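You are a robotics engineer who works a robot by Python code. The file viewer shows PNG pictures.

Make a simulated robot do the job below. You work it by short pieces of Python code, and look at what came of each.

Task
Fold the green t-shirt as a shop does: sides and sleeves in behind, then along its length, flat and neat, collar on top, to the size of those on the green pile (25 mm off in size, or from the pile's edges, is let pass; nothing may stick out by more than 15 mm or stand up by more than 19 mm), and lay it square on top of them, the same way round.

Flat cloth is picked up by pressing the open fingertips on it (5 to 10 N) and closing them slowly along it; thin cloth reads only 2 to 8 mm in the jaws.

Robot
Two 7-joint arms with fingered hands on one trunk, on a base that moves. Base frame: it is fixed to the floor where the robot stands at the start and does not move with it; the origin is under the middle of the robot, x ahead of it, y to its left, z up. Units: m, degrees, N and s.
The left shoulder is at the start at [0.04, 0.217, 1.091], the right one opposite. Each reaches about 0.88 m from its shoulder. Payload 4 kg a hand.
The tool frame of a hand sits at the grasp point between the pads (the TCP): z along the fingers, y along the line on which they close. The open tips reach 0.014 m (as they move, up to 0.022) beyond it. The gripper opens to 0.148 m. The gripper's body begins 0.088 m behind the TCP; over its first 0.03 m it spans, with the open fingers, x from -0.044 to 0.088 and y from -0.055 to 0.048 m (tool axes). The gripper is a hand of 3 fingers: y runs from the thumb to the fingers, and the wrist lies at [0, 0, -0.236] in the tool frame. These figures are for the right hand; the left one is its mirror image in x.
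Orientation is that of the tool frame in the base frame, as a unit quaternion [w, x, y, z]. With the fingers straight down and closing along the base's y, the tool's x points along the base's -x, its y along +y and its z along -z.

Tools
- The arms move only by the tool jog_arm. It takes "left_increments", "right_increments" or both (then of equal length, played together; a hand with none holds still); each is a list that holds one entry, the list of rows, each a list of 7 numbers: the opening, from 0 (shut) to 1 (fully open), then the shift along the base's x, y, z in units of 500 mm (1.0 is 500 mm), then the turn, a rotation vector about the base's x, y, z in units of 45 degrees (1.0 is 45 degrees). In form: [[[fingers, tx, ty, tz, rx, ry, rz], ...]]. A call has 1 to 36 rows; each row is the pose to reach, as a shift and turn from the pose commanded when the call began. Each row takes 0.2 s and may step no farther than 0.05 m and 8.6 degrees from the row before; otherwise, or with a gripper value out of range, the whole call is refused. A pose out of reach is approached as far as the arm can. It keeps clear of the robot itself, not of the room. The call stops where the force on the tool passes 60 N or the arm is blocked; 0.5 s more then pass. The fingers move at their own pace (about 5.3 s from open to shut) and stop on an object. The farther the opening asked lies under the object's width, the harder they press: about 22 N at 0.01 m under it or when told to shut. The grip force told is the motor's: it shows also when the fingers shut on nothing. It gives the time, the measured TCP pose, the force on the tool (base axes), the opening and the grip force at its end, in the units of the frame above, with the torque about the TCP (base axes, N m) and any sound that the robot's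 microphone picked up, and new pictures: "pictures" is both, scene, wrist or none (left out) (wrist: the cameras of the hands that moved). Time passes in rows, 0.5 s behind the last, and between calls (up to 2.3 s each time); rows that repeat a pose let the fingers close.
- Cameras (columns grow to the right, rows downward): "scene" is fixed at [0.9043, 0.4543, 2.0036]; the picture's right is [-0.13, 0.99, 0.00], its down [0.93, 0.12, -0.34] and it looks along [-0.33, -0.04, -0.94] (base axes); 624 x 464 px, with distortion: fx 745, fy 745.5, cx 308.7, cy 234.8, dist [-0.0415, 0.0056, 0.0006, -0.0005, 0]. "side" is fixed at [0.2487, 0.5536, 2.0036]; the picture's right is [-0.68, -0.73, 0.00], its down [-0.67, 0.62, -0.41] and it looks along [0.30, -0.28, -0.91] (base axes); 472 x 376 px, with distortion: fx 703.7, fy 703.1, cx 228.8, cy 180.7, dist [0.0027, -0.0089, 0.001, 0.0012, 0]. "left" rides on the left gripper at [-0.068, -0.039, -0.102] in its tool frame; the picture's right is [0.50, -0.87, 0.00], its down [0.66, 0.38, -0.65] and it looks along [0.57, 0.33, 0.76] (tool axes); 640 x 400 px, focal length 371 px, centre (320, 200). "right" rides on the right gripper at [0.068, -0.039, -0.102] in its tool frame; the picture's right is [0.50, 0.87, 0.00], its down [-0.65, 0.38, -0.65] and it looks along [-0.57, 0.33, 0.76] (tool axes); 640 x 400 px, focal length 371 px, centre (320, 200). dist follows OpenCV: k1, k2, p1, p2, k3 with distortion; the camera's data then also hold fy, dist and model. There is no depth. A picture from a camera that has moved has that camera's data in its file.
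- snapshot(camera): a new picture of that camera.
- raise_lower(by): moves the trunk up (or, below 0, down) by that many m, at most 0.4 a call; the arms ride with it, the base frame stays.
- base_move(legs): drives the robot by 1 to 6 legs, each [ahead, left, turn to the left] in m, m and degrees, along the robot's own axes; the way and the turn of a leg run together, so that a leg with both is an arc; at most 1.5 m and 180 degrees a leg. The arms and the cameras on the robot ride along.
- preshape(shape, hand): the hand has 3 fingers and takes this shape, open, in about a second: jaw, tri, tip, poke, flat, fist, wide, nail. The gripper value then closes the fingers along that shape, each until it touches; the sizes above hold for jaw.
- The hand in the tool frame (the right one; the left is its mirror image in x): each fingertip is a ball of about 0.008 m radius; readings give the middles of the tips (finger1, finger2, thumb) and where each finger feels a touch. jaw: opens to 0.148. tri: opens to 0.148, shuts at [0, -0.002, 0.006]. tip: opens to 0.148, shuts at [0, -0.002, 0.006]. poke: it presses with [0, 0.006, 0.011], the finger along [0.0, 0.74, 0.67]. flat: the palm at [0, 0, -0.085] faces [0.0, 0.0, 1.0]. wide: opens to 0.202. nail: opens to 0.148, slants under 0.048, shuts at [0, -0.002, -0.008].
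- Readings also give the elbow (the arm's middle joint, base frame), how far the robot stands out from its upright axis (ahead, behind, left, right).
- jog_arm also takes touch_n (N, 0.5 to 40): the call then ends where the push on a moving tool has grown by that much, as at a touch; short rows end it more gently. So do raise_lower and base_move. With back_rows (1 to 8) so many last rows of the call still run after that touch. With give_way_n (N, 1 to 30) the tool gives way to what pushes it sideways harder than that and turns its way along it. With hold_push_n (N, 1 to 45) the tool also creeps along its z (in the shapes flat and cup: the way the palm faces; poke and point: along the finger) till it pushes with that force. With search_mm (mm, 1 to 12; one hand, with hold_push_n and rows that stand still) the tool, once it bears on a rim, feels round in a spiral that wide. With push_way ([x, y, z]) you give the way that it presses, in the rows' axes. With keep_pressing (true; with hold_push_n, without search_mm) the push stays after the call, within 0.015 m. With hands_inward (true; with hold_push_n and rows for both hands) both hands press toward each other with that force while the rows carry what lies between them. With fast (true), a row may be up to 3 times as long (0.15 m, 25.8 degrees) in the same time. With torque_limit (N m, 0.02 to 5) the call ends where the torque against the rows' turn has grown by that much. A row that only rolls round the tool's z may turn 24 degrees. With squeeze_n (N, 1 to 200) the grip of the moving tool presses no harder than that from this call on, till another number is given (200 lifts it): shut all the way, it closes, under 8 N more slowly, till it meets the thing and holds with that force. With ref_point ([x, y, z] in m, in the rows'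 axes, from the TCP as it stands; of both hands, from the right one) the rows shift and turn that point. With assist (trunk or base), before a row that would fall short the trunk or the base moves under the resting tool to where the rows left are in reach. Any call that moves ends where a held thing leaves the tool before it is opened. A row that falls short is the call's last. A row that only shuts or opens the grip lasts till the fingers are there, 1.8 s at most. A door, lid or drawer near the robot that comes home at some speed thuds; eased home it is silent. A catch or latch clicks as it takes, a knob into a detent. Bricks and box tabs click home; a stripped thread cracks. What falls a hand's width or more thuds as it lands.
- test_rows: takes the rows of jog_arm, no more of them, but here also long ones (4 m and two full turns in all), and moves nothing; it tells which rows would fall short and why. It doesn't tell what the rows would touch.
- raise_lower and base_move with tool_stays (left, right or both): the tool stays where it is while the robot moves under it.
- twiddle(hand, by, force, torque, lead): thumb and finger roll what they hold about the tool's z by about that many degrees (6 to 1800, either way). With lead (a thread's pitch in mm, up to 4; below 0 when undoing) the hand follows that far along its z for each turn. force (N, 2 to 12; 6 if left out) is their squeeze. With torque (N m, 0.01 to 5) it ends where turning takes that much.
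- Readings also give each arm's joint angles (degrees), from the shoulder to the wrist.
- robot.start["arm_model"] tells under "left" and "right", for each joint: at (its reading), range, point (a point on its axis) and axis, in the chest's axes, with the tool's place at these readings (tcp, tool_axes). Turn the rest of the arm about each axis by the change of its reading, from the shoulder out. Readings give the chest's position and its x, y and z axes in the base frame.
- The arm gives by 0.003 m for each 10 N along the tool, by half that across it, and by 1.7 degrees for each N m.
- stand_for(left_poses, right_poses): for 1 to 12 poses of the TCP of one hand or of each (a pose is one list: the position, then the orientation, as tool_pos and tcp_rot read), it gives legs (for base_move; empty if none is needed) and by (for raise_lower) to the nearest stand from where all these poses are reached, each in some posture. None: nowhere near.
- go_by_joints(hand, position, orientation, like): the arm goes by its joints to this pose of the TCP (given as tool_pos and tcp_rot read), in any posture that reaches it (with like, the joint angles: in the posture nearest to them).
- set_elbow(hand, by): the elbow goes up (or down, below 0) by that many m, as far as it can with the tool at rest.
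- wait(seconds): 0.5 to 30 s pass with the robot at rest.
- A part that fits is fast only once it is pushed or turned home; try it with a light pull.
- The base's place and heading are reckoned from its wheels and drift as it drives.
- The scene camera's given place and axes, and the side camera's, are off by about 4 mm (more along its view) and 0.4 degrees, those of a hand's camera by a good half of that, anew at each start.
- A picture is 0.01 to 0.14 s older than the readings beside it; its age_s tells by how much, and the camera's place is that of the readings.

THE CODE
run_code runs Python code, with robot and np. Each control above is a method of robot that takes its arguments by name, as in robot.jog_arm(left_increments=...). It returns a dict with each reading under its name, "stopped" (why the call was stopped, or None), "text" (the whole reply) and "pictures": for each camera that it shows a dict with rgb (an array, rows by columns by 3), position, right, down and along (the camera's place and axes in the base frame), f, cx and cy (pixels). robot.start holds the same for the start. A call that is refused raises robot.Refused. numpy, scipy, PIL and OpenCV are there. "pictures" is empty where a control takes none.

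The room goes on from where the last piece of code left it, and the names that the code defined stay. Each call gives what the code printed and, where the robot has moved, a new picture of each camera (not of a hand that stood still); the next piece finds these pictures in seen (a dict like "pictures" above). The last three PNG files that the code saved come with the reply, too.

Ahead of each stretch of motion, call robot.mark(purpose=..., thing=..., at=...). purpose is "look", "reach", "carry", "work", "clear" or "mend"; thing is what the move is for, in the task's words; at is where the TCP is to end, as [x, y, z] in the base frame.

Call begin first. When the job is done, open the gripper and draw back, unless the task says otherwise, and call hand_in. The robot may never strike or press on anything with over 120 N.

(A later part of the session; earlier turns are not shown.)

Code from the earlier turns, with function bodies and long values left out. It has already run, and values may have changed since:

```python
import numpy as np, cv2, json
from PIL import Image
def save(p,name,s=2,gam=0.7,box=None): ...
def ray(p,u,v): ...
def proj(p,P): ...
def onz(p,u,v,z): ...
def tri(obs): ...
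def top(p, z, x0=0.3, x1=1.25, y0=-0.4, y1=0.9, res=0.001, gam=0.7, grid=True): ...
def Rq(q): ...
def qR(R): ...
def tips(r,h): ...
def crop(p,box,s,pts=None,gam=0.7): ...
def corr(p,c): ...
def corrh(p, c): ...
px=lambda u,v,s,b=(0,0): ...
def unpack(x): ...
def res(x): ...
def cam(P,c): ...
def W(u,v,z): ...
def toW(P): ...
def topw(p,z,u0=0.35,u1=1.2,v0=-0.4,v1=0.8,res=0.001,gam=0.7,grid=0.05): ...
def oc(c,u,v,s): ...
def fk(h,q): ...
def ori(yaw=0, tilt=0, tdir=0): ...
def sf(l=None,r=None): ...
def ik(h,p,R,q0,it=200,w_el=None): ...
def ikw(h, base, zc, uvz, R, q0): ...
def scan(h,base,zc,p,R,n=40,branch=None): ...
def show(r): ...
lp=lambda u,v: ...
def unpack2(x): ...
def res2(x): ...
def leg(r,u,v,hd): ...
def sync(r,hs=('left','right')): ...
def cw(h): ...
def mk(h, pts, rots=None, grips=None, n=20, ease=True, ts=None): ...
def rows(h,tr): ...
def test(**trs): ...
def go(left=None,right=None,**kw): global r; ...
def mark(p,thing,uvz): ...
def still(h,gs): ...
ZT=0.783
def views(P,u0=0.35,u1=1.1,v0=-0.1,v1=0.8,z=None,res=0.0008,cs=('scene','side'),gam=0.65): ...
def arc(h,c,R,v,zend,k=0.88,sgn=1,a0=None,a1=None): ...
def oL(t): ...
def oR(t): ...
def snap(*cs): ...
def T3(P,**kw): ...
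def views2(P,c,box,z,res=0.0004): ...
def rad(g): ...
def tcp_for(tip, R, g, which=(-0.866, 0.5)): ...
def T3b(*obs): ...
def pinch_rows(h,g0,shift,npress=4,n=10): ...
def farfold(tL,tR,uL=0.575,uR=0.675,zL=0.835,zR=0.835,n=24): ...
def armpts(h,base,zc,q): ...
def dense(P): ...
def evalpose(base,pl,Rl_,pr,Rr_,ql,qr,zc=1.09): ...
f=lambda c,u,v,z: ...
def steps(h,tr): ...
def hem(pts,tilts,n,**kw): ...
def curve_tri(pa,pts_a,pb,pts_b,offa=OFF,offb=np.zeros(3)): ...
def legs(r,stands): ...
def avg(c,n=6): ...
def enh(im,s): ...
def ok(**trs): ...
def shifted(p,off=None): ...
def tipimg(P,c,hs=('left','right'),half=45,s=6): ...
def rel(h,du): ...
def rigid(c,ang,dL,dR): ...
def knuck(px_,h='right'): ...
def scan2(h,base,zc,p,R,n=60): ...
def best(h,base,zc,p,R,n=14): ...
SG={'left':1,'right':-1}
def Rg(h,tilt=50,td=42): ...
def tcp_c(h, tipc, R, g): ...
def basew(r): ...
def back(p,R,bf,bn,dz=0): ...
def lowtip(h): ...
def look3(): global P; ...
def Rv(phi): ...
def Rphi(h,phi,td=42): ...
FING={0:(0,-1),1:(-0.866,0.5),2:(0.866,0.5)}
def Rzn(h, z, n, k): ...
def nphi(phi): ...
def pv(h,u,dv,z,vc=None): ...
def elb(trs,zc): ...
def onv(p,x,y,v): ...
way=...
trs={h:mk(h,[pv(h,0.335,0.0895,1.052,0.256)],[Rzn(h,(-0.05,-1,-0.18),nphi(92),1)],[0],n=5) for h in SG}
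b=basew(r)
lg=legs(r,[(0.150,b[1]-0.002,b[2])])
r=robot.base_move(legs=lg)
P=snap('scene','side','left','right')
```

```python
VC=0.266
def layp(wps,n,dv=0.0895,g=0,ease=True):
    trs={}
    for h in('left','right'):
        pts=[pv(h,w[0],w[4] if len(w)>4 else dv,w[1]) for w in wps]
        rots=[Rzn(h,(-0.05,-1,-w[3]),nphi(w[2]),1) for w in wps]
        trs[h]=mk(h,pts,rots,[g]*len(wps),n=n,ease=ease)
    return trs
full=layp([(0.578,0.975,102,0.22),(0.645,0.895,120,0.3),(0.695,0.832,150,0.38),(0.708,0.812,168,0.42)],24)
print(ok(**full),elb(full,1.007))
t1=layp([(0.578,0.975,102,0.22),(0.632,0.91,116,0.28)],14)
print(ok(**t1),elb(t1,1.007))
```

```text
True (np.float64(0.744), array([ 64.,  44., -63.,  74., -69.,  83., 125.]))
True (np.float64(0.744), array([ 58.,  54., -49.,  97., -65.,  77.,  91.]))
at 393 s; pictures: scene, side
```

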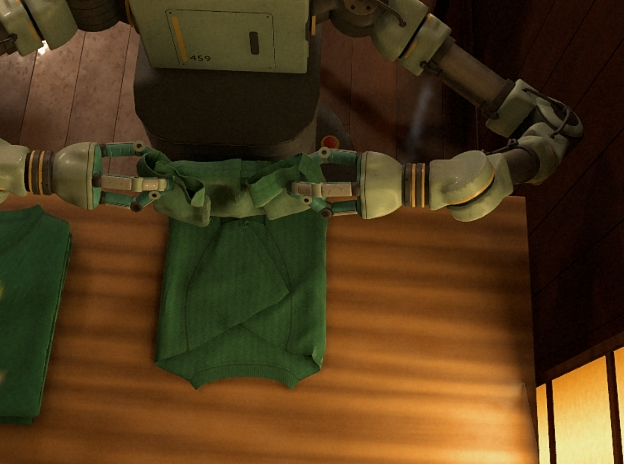

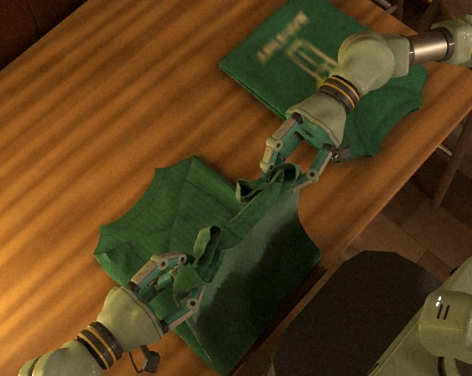

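```python
mark('work','green t-shirt: fold along its length',(0.708,0.266,0.812))
if ok(**t1): go(**t1)
def look4(a=(130,130,390,420),b=(70,130,350,376)):
    global P
    P=snap('scene','side','left','right')
    Image.fromarray(np.vstack([crop(P['left'],(0,0,640,330),2,gam=0.55),crop(P['right'],(0,0,640,330),2,gam=0.55)])).save('hands.png')
    Image.fromarray(crop(P['scene'],a,4,gam=0.55)).save('a.png')
    Image.fromarray(crop(P['side'],b,5,gam=0.55)).save('b.png')
look4()
```

```text
t 396.7 stopped None base [0.136, 0.2306, 4.5] chest z 1.007
  left W [0.6376 0.354  0.9095] F [-0.8, -4.0, 1.9] w 0.0133 grip 21.6 q [ 59.  53. -49.  98. -65.  77.  91.] elbow [0.41 0.71 0.9 ]
     tips [[-0.0104, 0.0038, 0.0028], [0.0056, 0.0009, 0.0017], [0.0, -0.0088, 0.0027]] {}
  right W [0.6367 0.1758 0.91  ] F [-1.4, 1.0, 0.1] w 0.0137 grip 22.6 q [ 82.  49. -84. 102. -43.  50.  92.] elbow [ 0.45 -0.25  0.97]
     tips [[0.0089, 0.0055, 0.0046], [-0.006, -0.0003, 0.002], [-0.0003, -0.0092, 0.0021]] {}
at 397 s; pictures: scene, right, left, side, hands.png, a.png, b.png
```

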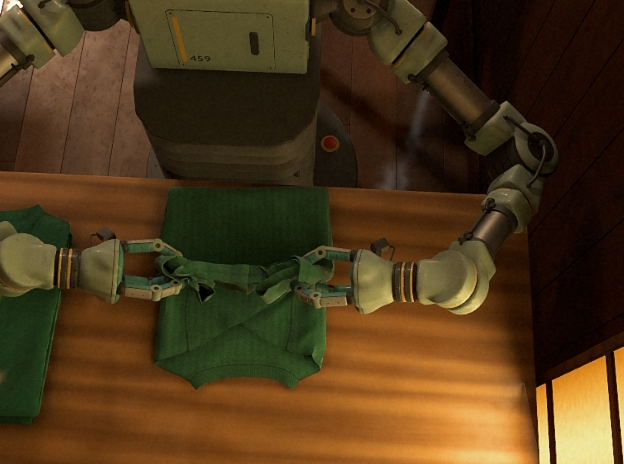

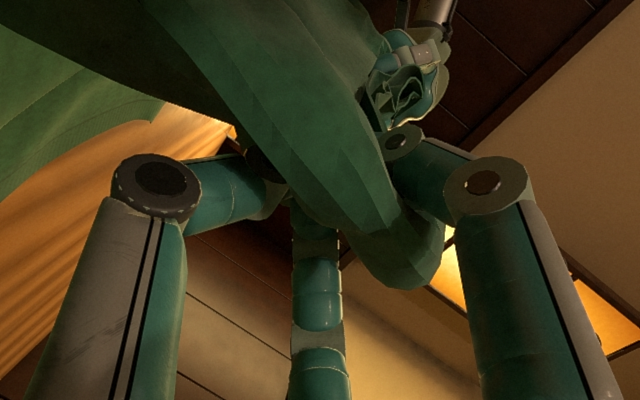

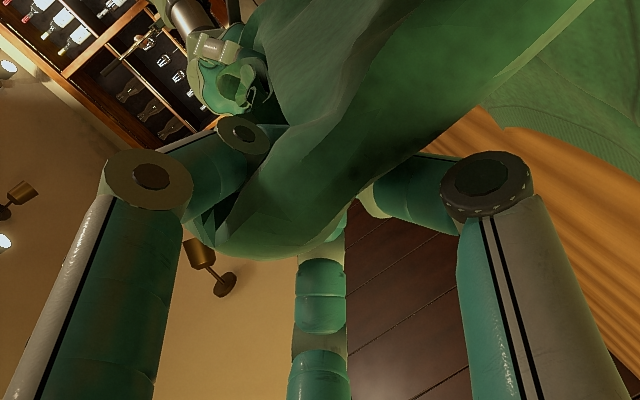

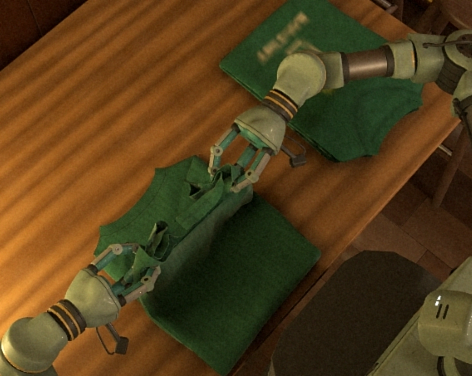

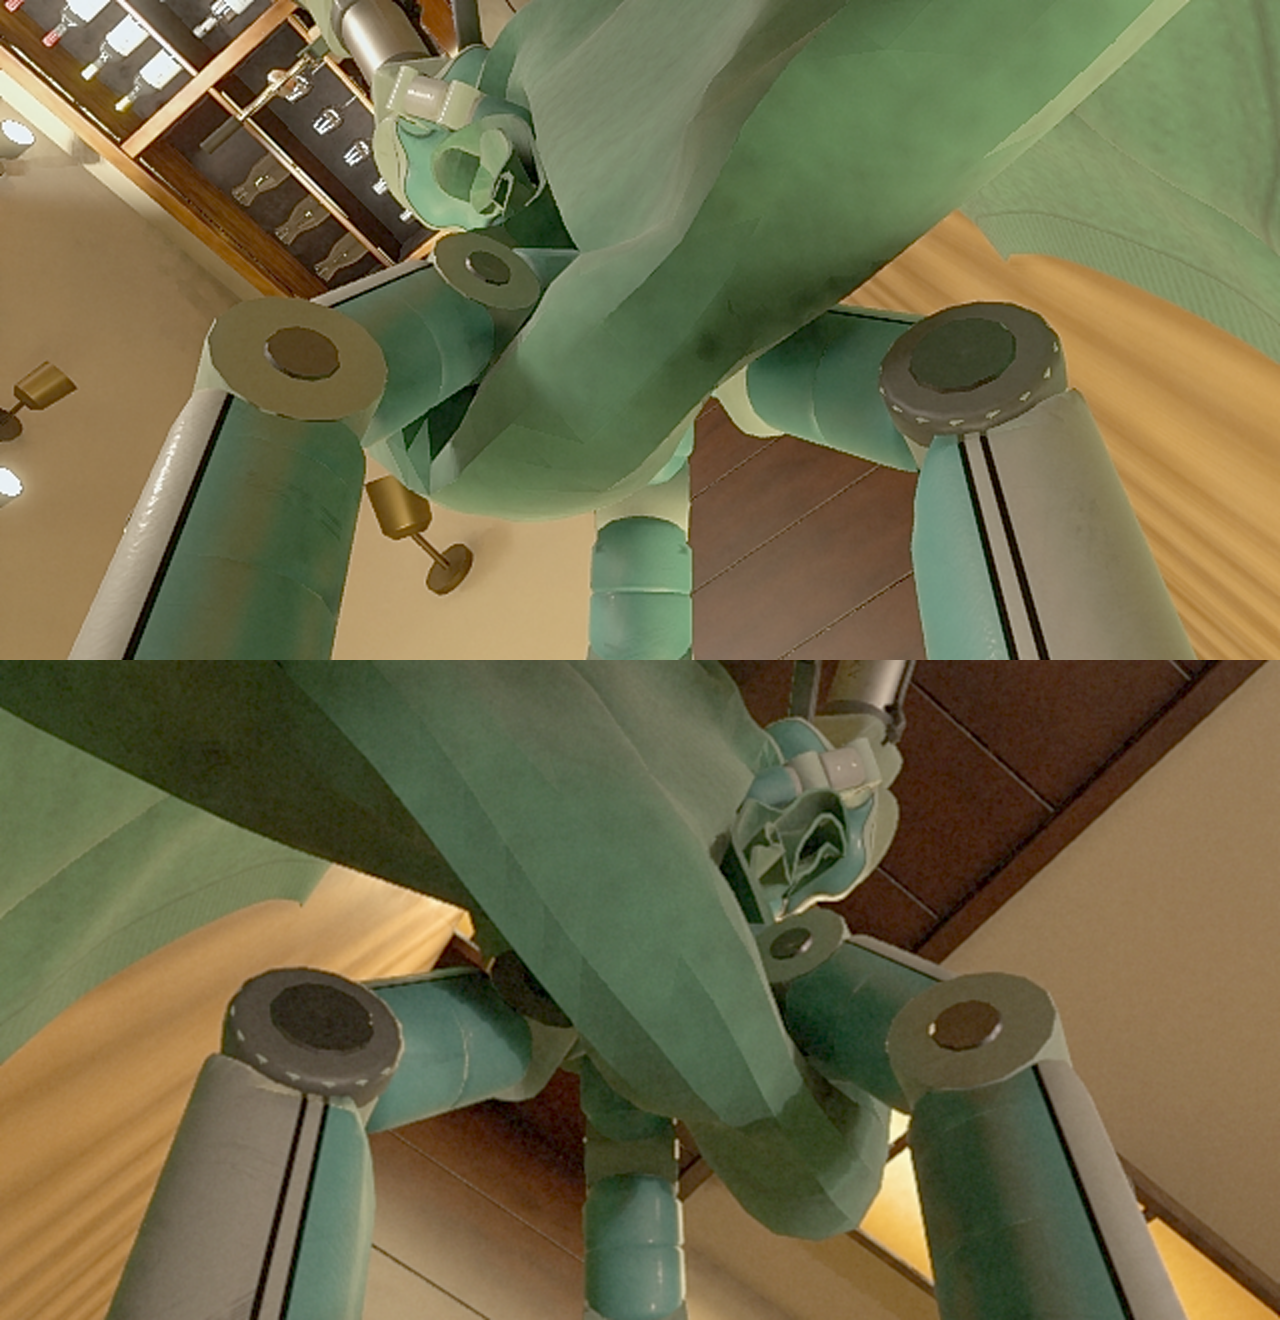

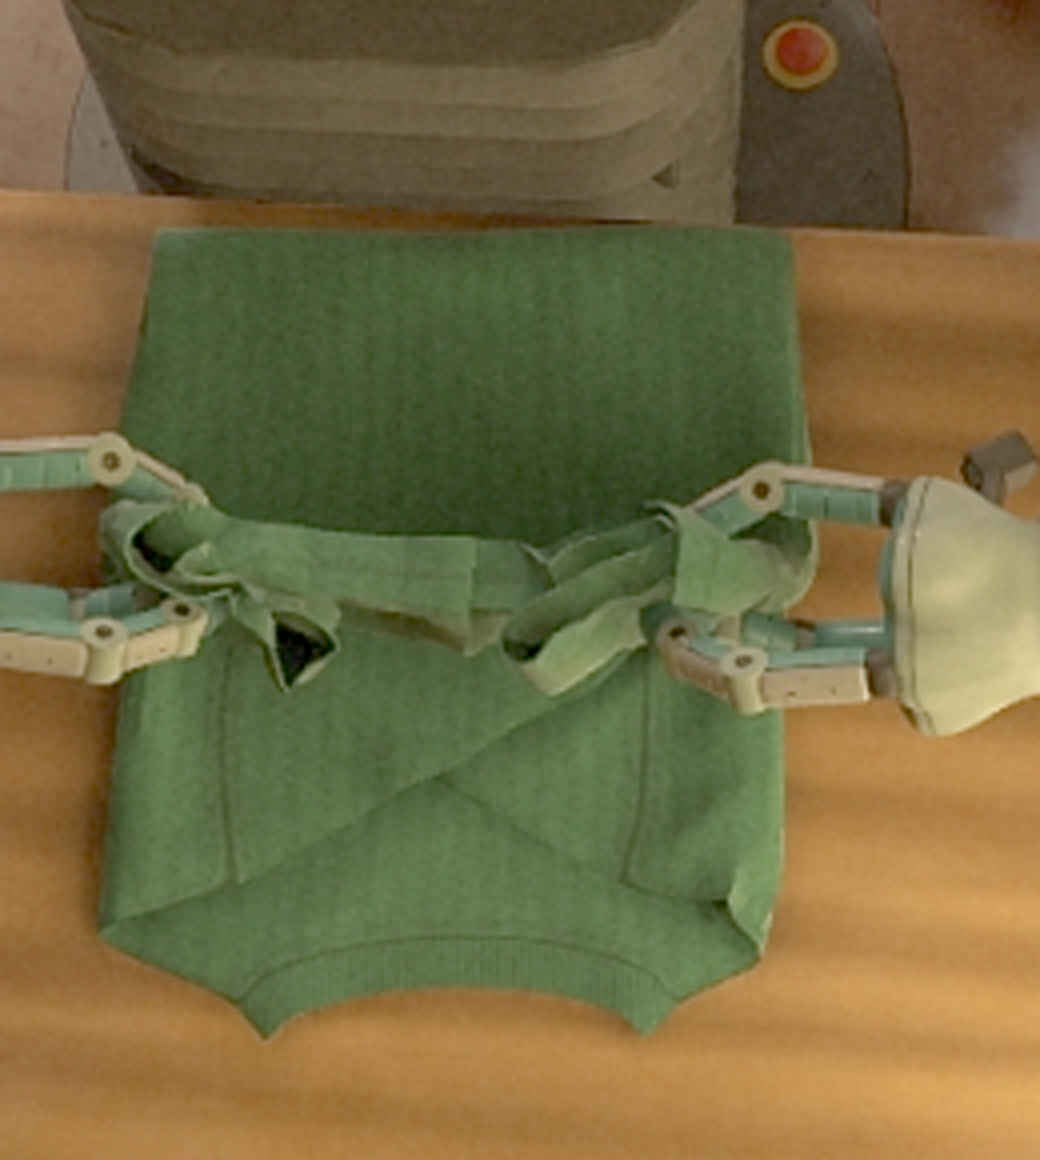

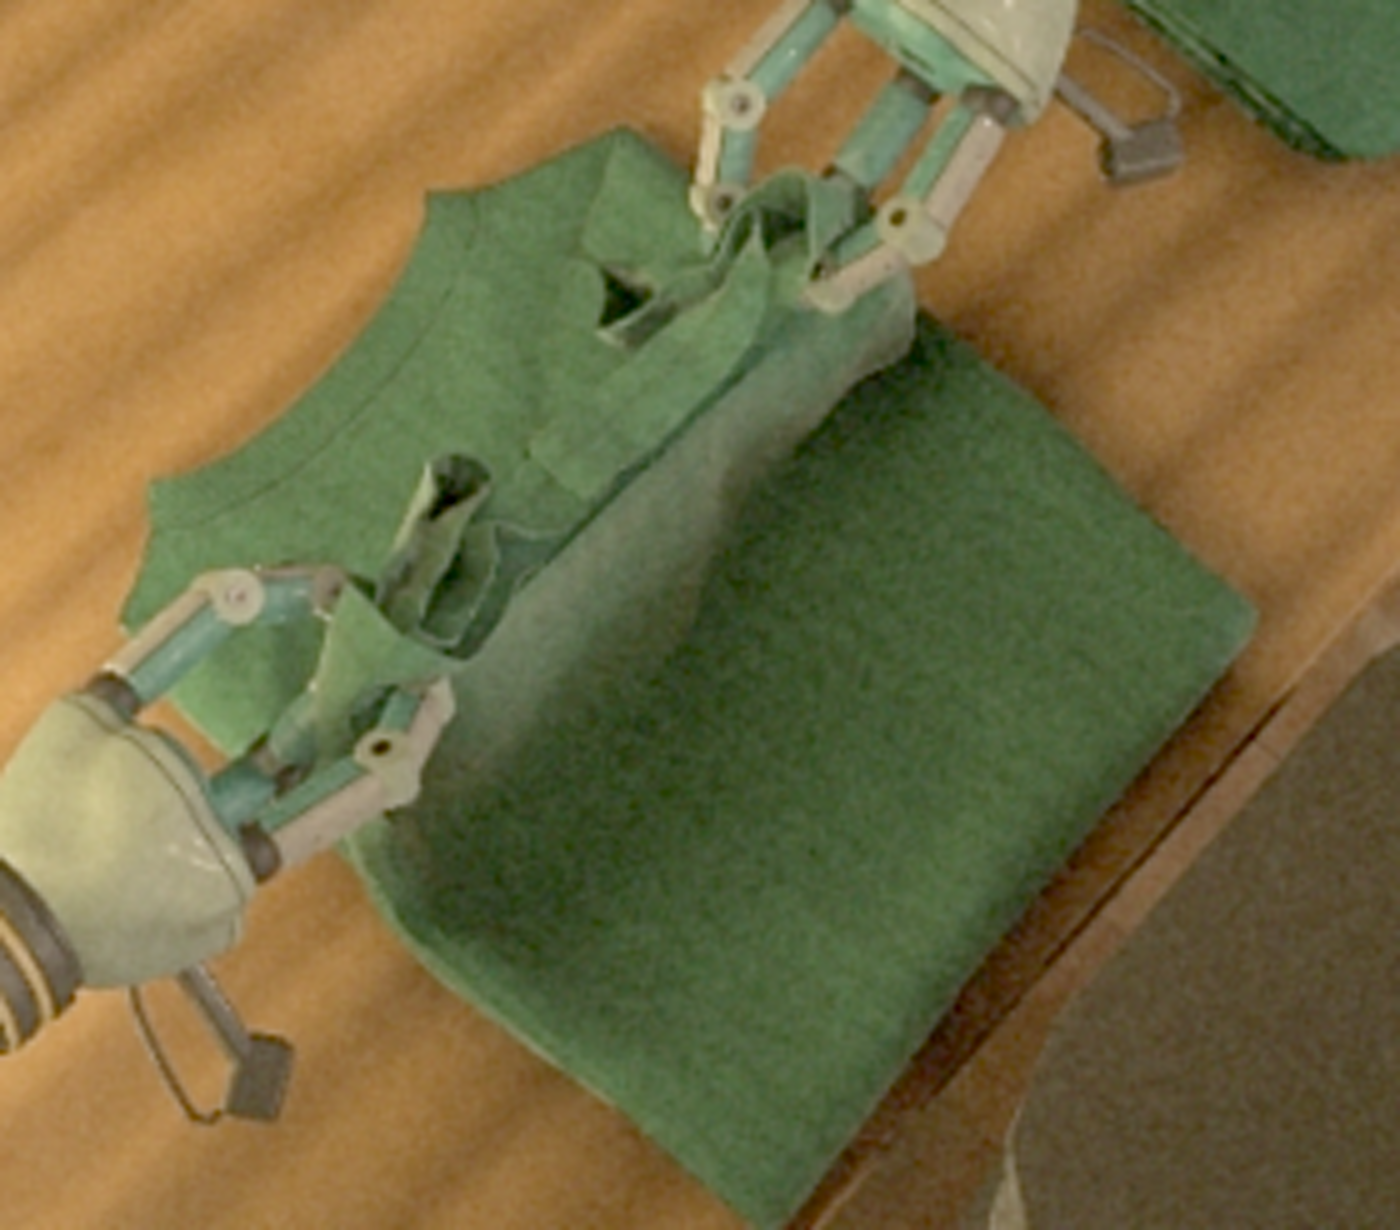

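```python
ps=cam(P,'scene'); pd=cam(P,'side')
def sc(x,y,z,box=(130,130),s=4,p=None): return onz(p or ps,box[0]+(x+.5)/s-.5,box[1]+(y+.5)/s-.5,z)
def sd(x,y,z,box=(70,130),s=5,p=None): return onz(p or pd,box[0]+(x+.5)/s-.5,box[1]+(y+.5)/s-.5,z)
for n,(x,y,z) in dict(foldR=(157,232,0.795),foldM=(470,236,0.795),foldL=(790,230,0.795),neckR=(266,1038,0.785),neckL=(650,1036,0.785),shR=(102,935,0.79),shL=(764,955,0.79),edge=(100,195,ZT)).items(): print(n,sc(x,y,z))
for n,(x,y,z) in dict(foldR=(1255,615,0.795),foldL=(770,1228,0.795),neckR=(427,192,0.785),neckL=(150,484,0.785)).items(): print(n,sd(x,y,z))
```

```text
foldR [0.4247 0.1575 0.795 ]
foldM [0.408  0.2937 0.795 ]
foldL [0.3861 0.4324 0.795 ]
neckR [0.7611 0.2663 0.785 ]
neckL [0.7395 0.4197 0.785 ]
shR [0.7299 0.1937 0.79  ]
shL [0.7018 0.4611 0.79  ]
edge [0.4058 0.1259 0.783 ]
foldR [0.427  0.1589 0.795 ]
foldL [0.3869 0.4322 0.795 ]
neckR [0.7608 0.2668 0.785 ]
neckL [0.7392 0.4185 0.785 ]
at 397 s; pictures: none, as the robot has not moved
```

```python
def sc(x,y,z,box=(130,130),s=4): return toW(onz(cam(P,'scene'),box[0]+(x+.5)/s-.5,box[1]+(y+.5)/s-.5,z)).round(4)
def sd(x,y,z,box=(70,130),s=5): return toW(onz(cam(P,'side'),box[0]+(x+.5)/s-.5,box[1]+(y+.5)/s-.5,z)).round(4)
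for n,(x,y,z) in dict(foldR=(157,232,0.795),foldM=(470,236,0.795),foldL=(790,230,0.795),neckR=(266,1038,0.785),neckL=(650,1036,0.785),shR=(102,935,0.79),shL=(764,955,0.79),edge=(100,195,ZT)).items(): print(n,sc(x,y,z))
```

```text
foldR [0.4365 0.121  0.795 ]
foldM [0.4314 0.2582 0.795 ]
foldL [0.4213 0.3982 0.795 ]
neckR [0.7809 0.201  0.785 ]
neckL [0.7724 0.3556 0.785 ]
shR [0.7436 0.1313 0.79  ]
shL [0.7383 0.4001 0.79  ]
edge [0.415  0.0912 0.783 ]
at 397 s; pictures: none, as the robot has not moved
```

```python
t2=layp([(0.672,0.866,132,0.33),(0.694,0.834,152,0.38),(0.700,0.818,165,0.42)],14)
print(elb(t2,1.007))
if ok(**t2): go(**t2)
look4()
```

```text
(np.float64(0.713), array([ 64.,  45., -63.,  77., -69.,  82., 124.]))
t 400.5 stopped None base [0.136, 0.2306, 4.5] chest z 1.007
  left W [0.7049 0.3545 0.8178] F [-1.1, -3.3, 2.0] w 0.0129 grip 22.2 q [ 64.  45. -63.  78. -69.  82. 124.] elbow [0.45 0.68 0.9 ]
     tips [[-0.0104, 0.0038, 0.0028], [0.0056, 0.0009, 0.0017], [0.0, -0.0088, 0.0027]] {}
  right W [0.7049 0.176  0.8174] F [-1.2, 0.6, 1.3] w 0.0137 grip 22.1 q [ 84.  39. -98.  82. -38.  56. 123.] elbow [ 0.49 -0.21  0.97]
     tips [[0.0102, 0.0053, 0.004], [-0.006, -0.0003, 0.002], [-0.0003, -0.0092, 0.0021]] {}
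at 401 s; pictures: scene, right, left, side, hands.png, a.png, b.png
```

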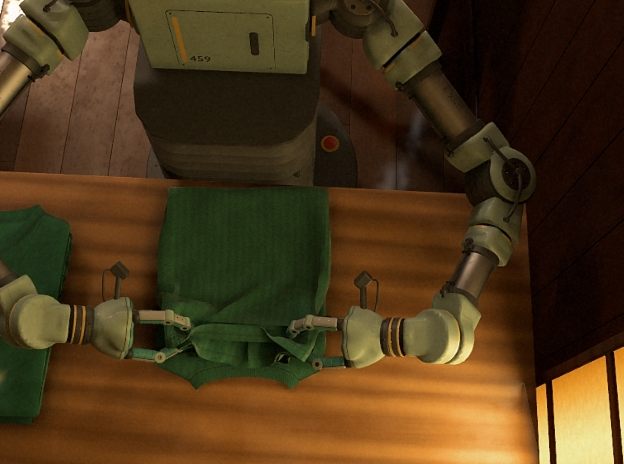

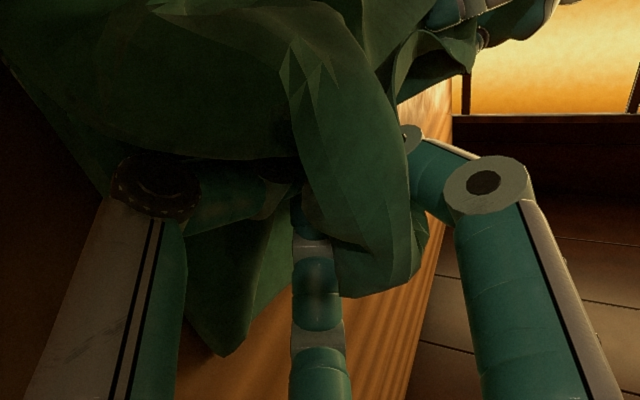

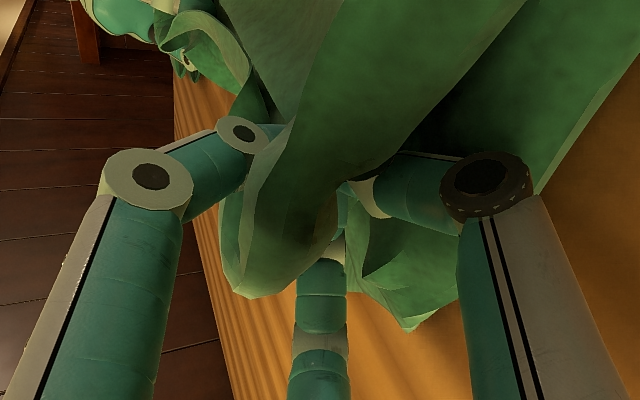

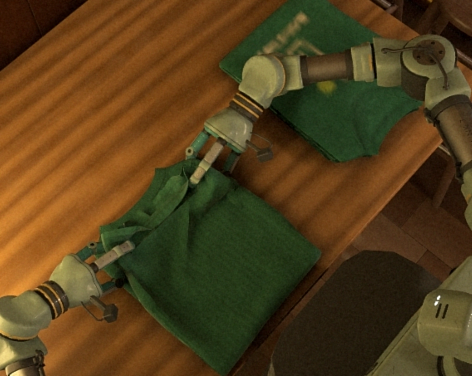

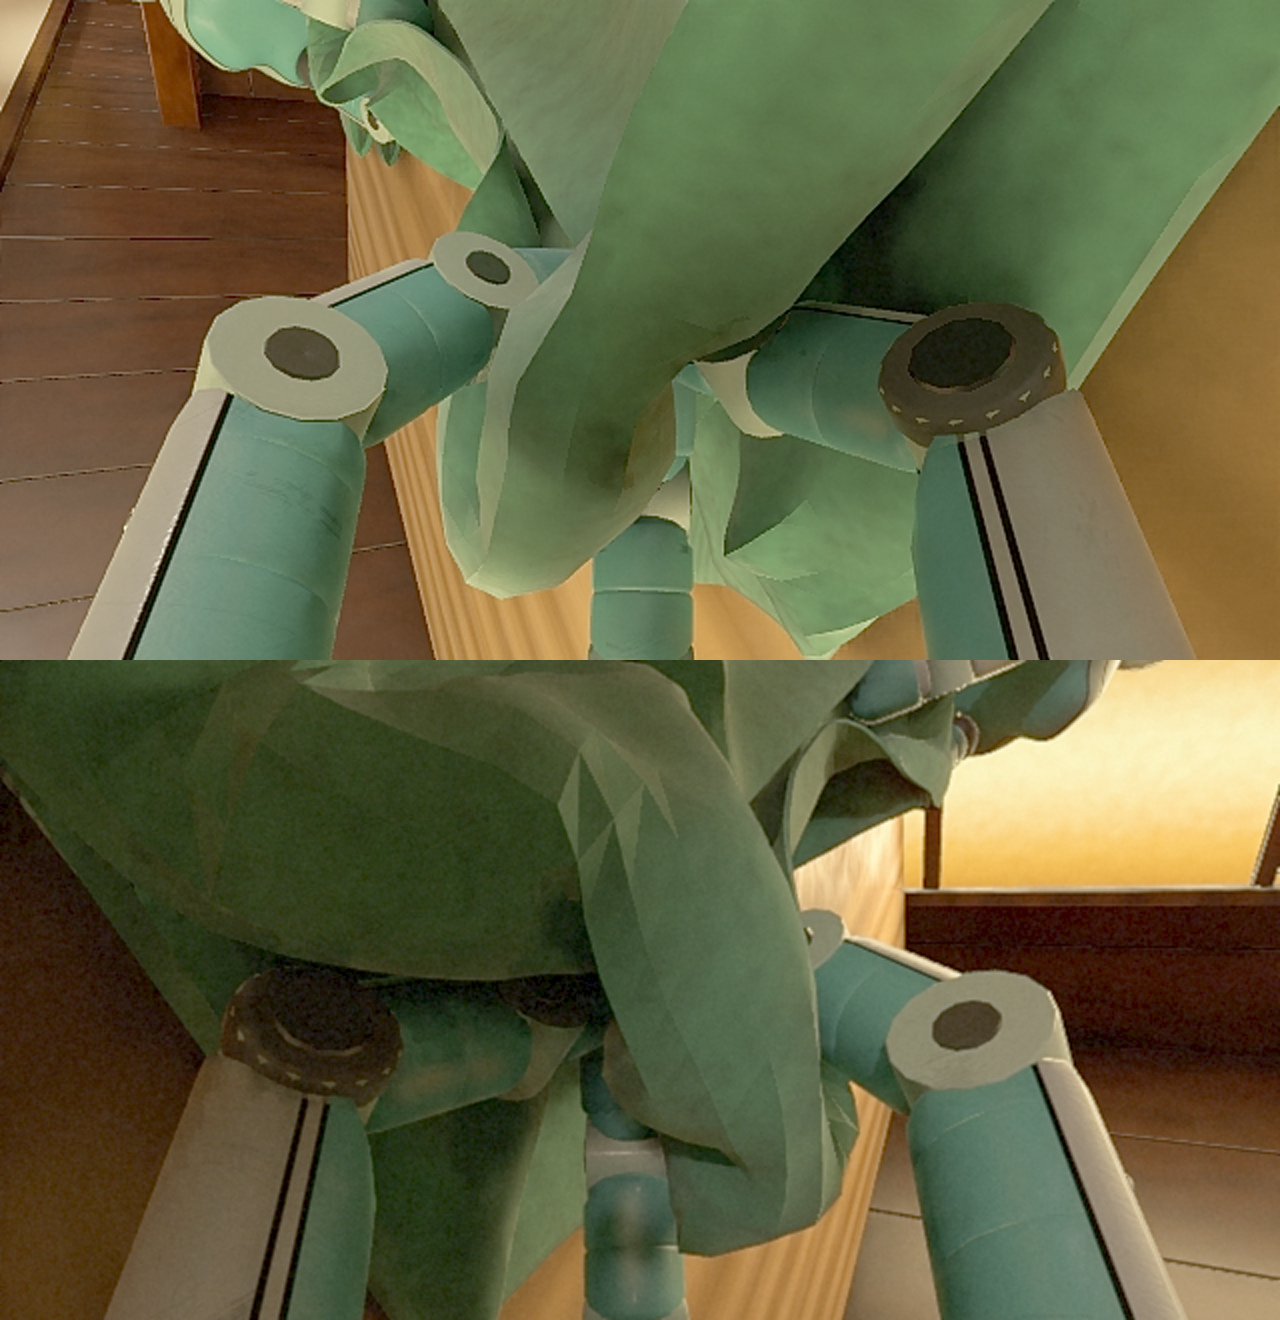

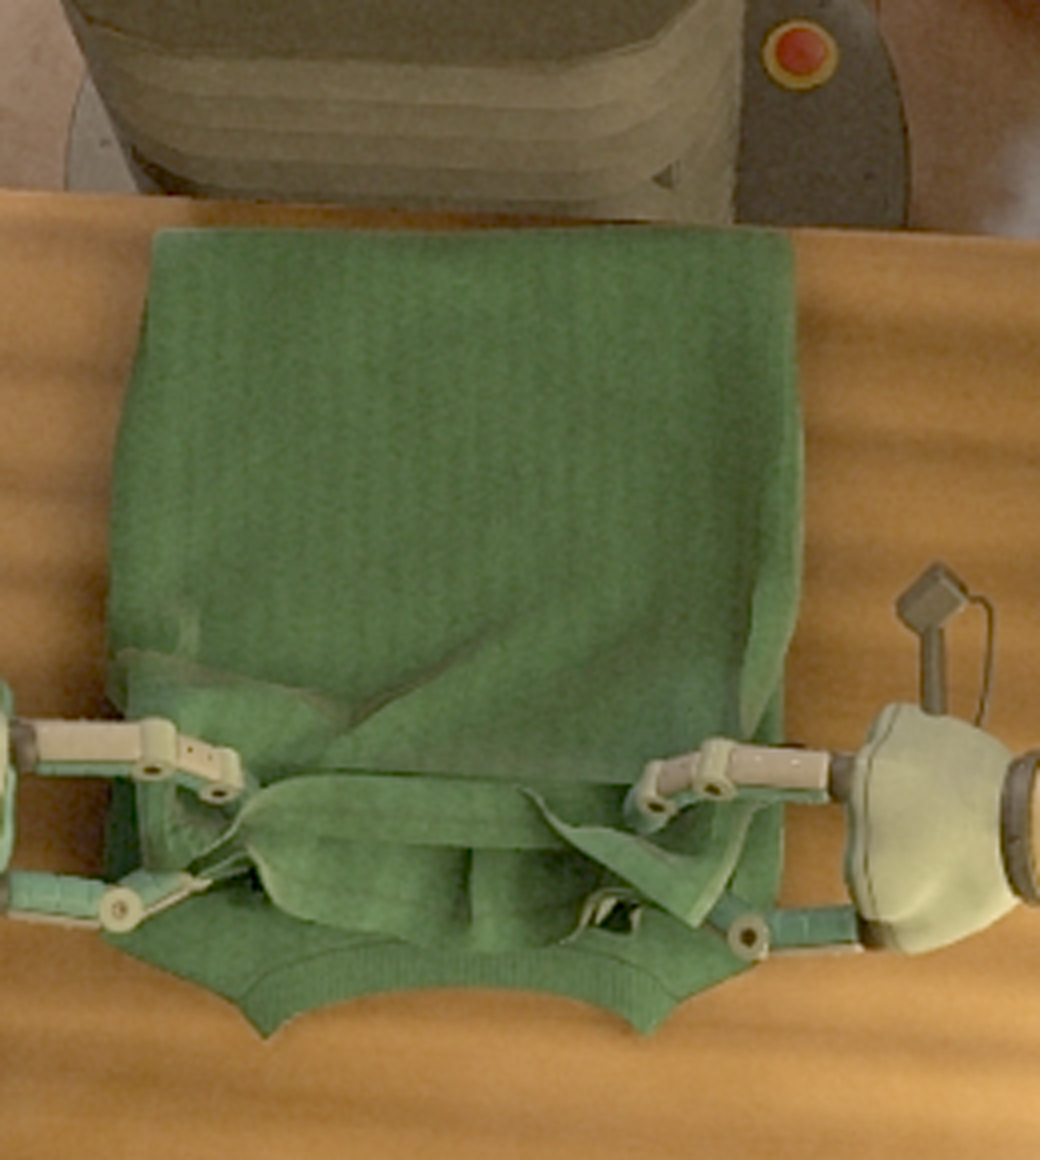

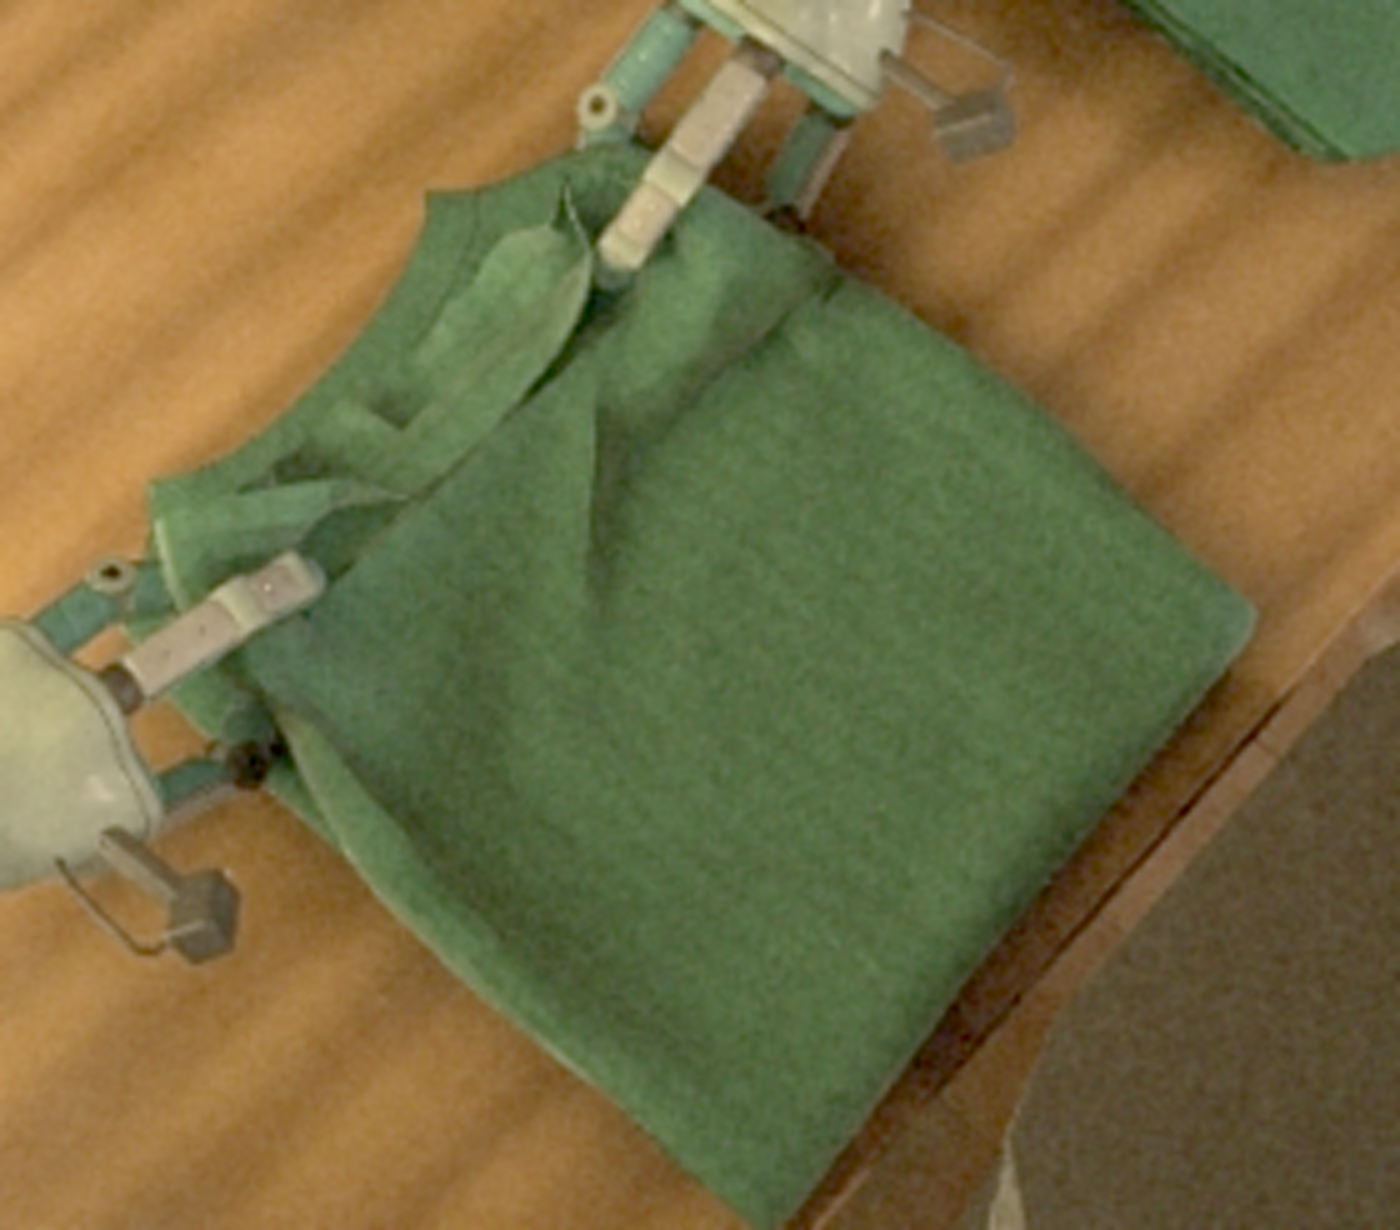

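```python
mark('clear','green t-shirt: let go of the hem',(0.77,0.44,0.84))
trs={}
for h in('left','right'):
    e=0.008 if h=='left' else 0.012
    pts=[pv(h,0.70+e,0.0895,0.819),pv(h,0.703+e,0.091,0.823),pv(h,0.728+e,0.112,0.823),pv(h,0.752+e,0.15,0.826),pv(h,0.76+e,0.185,0.85)]
    R1=Rzn(h,(-0.05,-1,-0.42),nphi(172),1);R2=Rzn(h,(-0.05,-1,-0.6),nphi(172),1)
    trs[h]=mk(h,pts,[R1,R1,R1,R1,R2],[0,0.24,0.26,0.26,0.26],n=24,ease=False,ts=np.array([0,3,10,15,20,24])/24)
print(elb(trs,1.007))
if ok(**trs): go(**trs)
look4()
```

```text
(np.float64(0.671), array([ 81.,  38., -75.,  41., -79., 111., 105.]))
t 408.2 stopped None base [0.136, 0.2306, 4.5] chest z 1.007
  left W [0.7726 0.4495 0.8497] F [-1.1, -1.8, 1.1] w 0.0378 grip 0.1 q [ 82.  39. -74.  43. -78. 110. 107.] elbow [0.5  0.64 0.97]
     tips [[-0.0224, 0.0129, 0.0066], [0.023, 0.0132, 0.0062], [-0.0004, -0.0268, 0.0053]] {}
  right W [0.7765 0.0804 0.8496] F [-0.8, -0.6, -0.3] w 0.0378 grip 0.0 q [  92.   34. -103.   53.  -46.   86.  116.] elbow [ 0.51 -0.18  1.01]
     tips [[0.025, 0.0146, 0.0063], [-0.0231, 0.0134, 0.0059], [-0.0006, -0.0266, 0.006]] {}
at 408 s; pictures: scene, right, left, side, hands.png, a.png, b.png
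```

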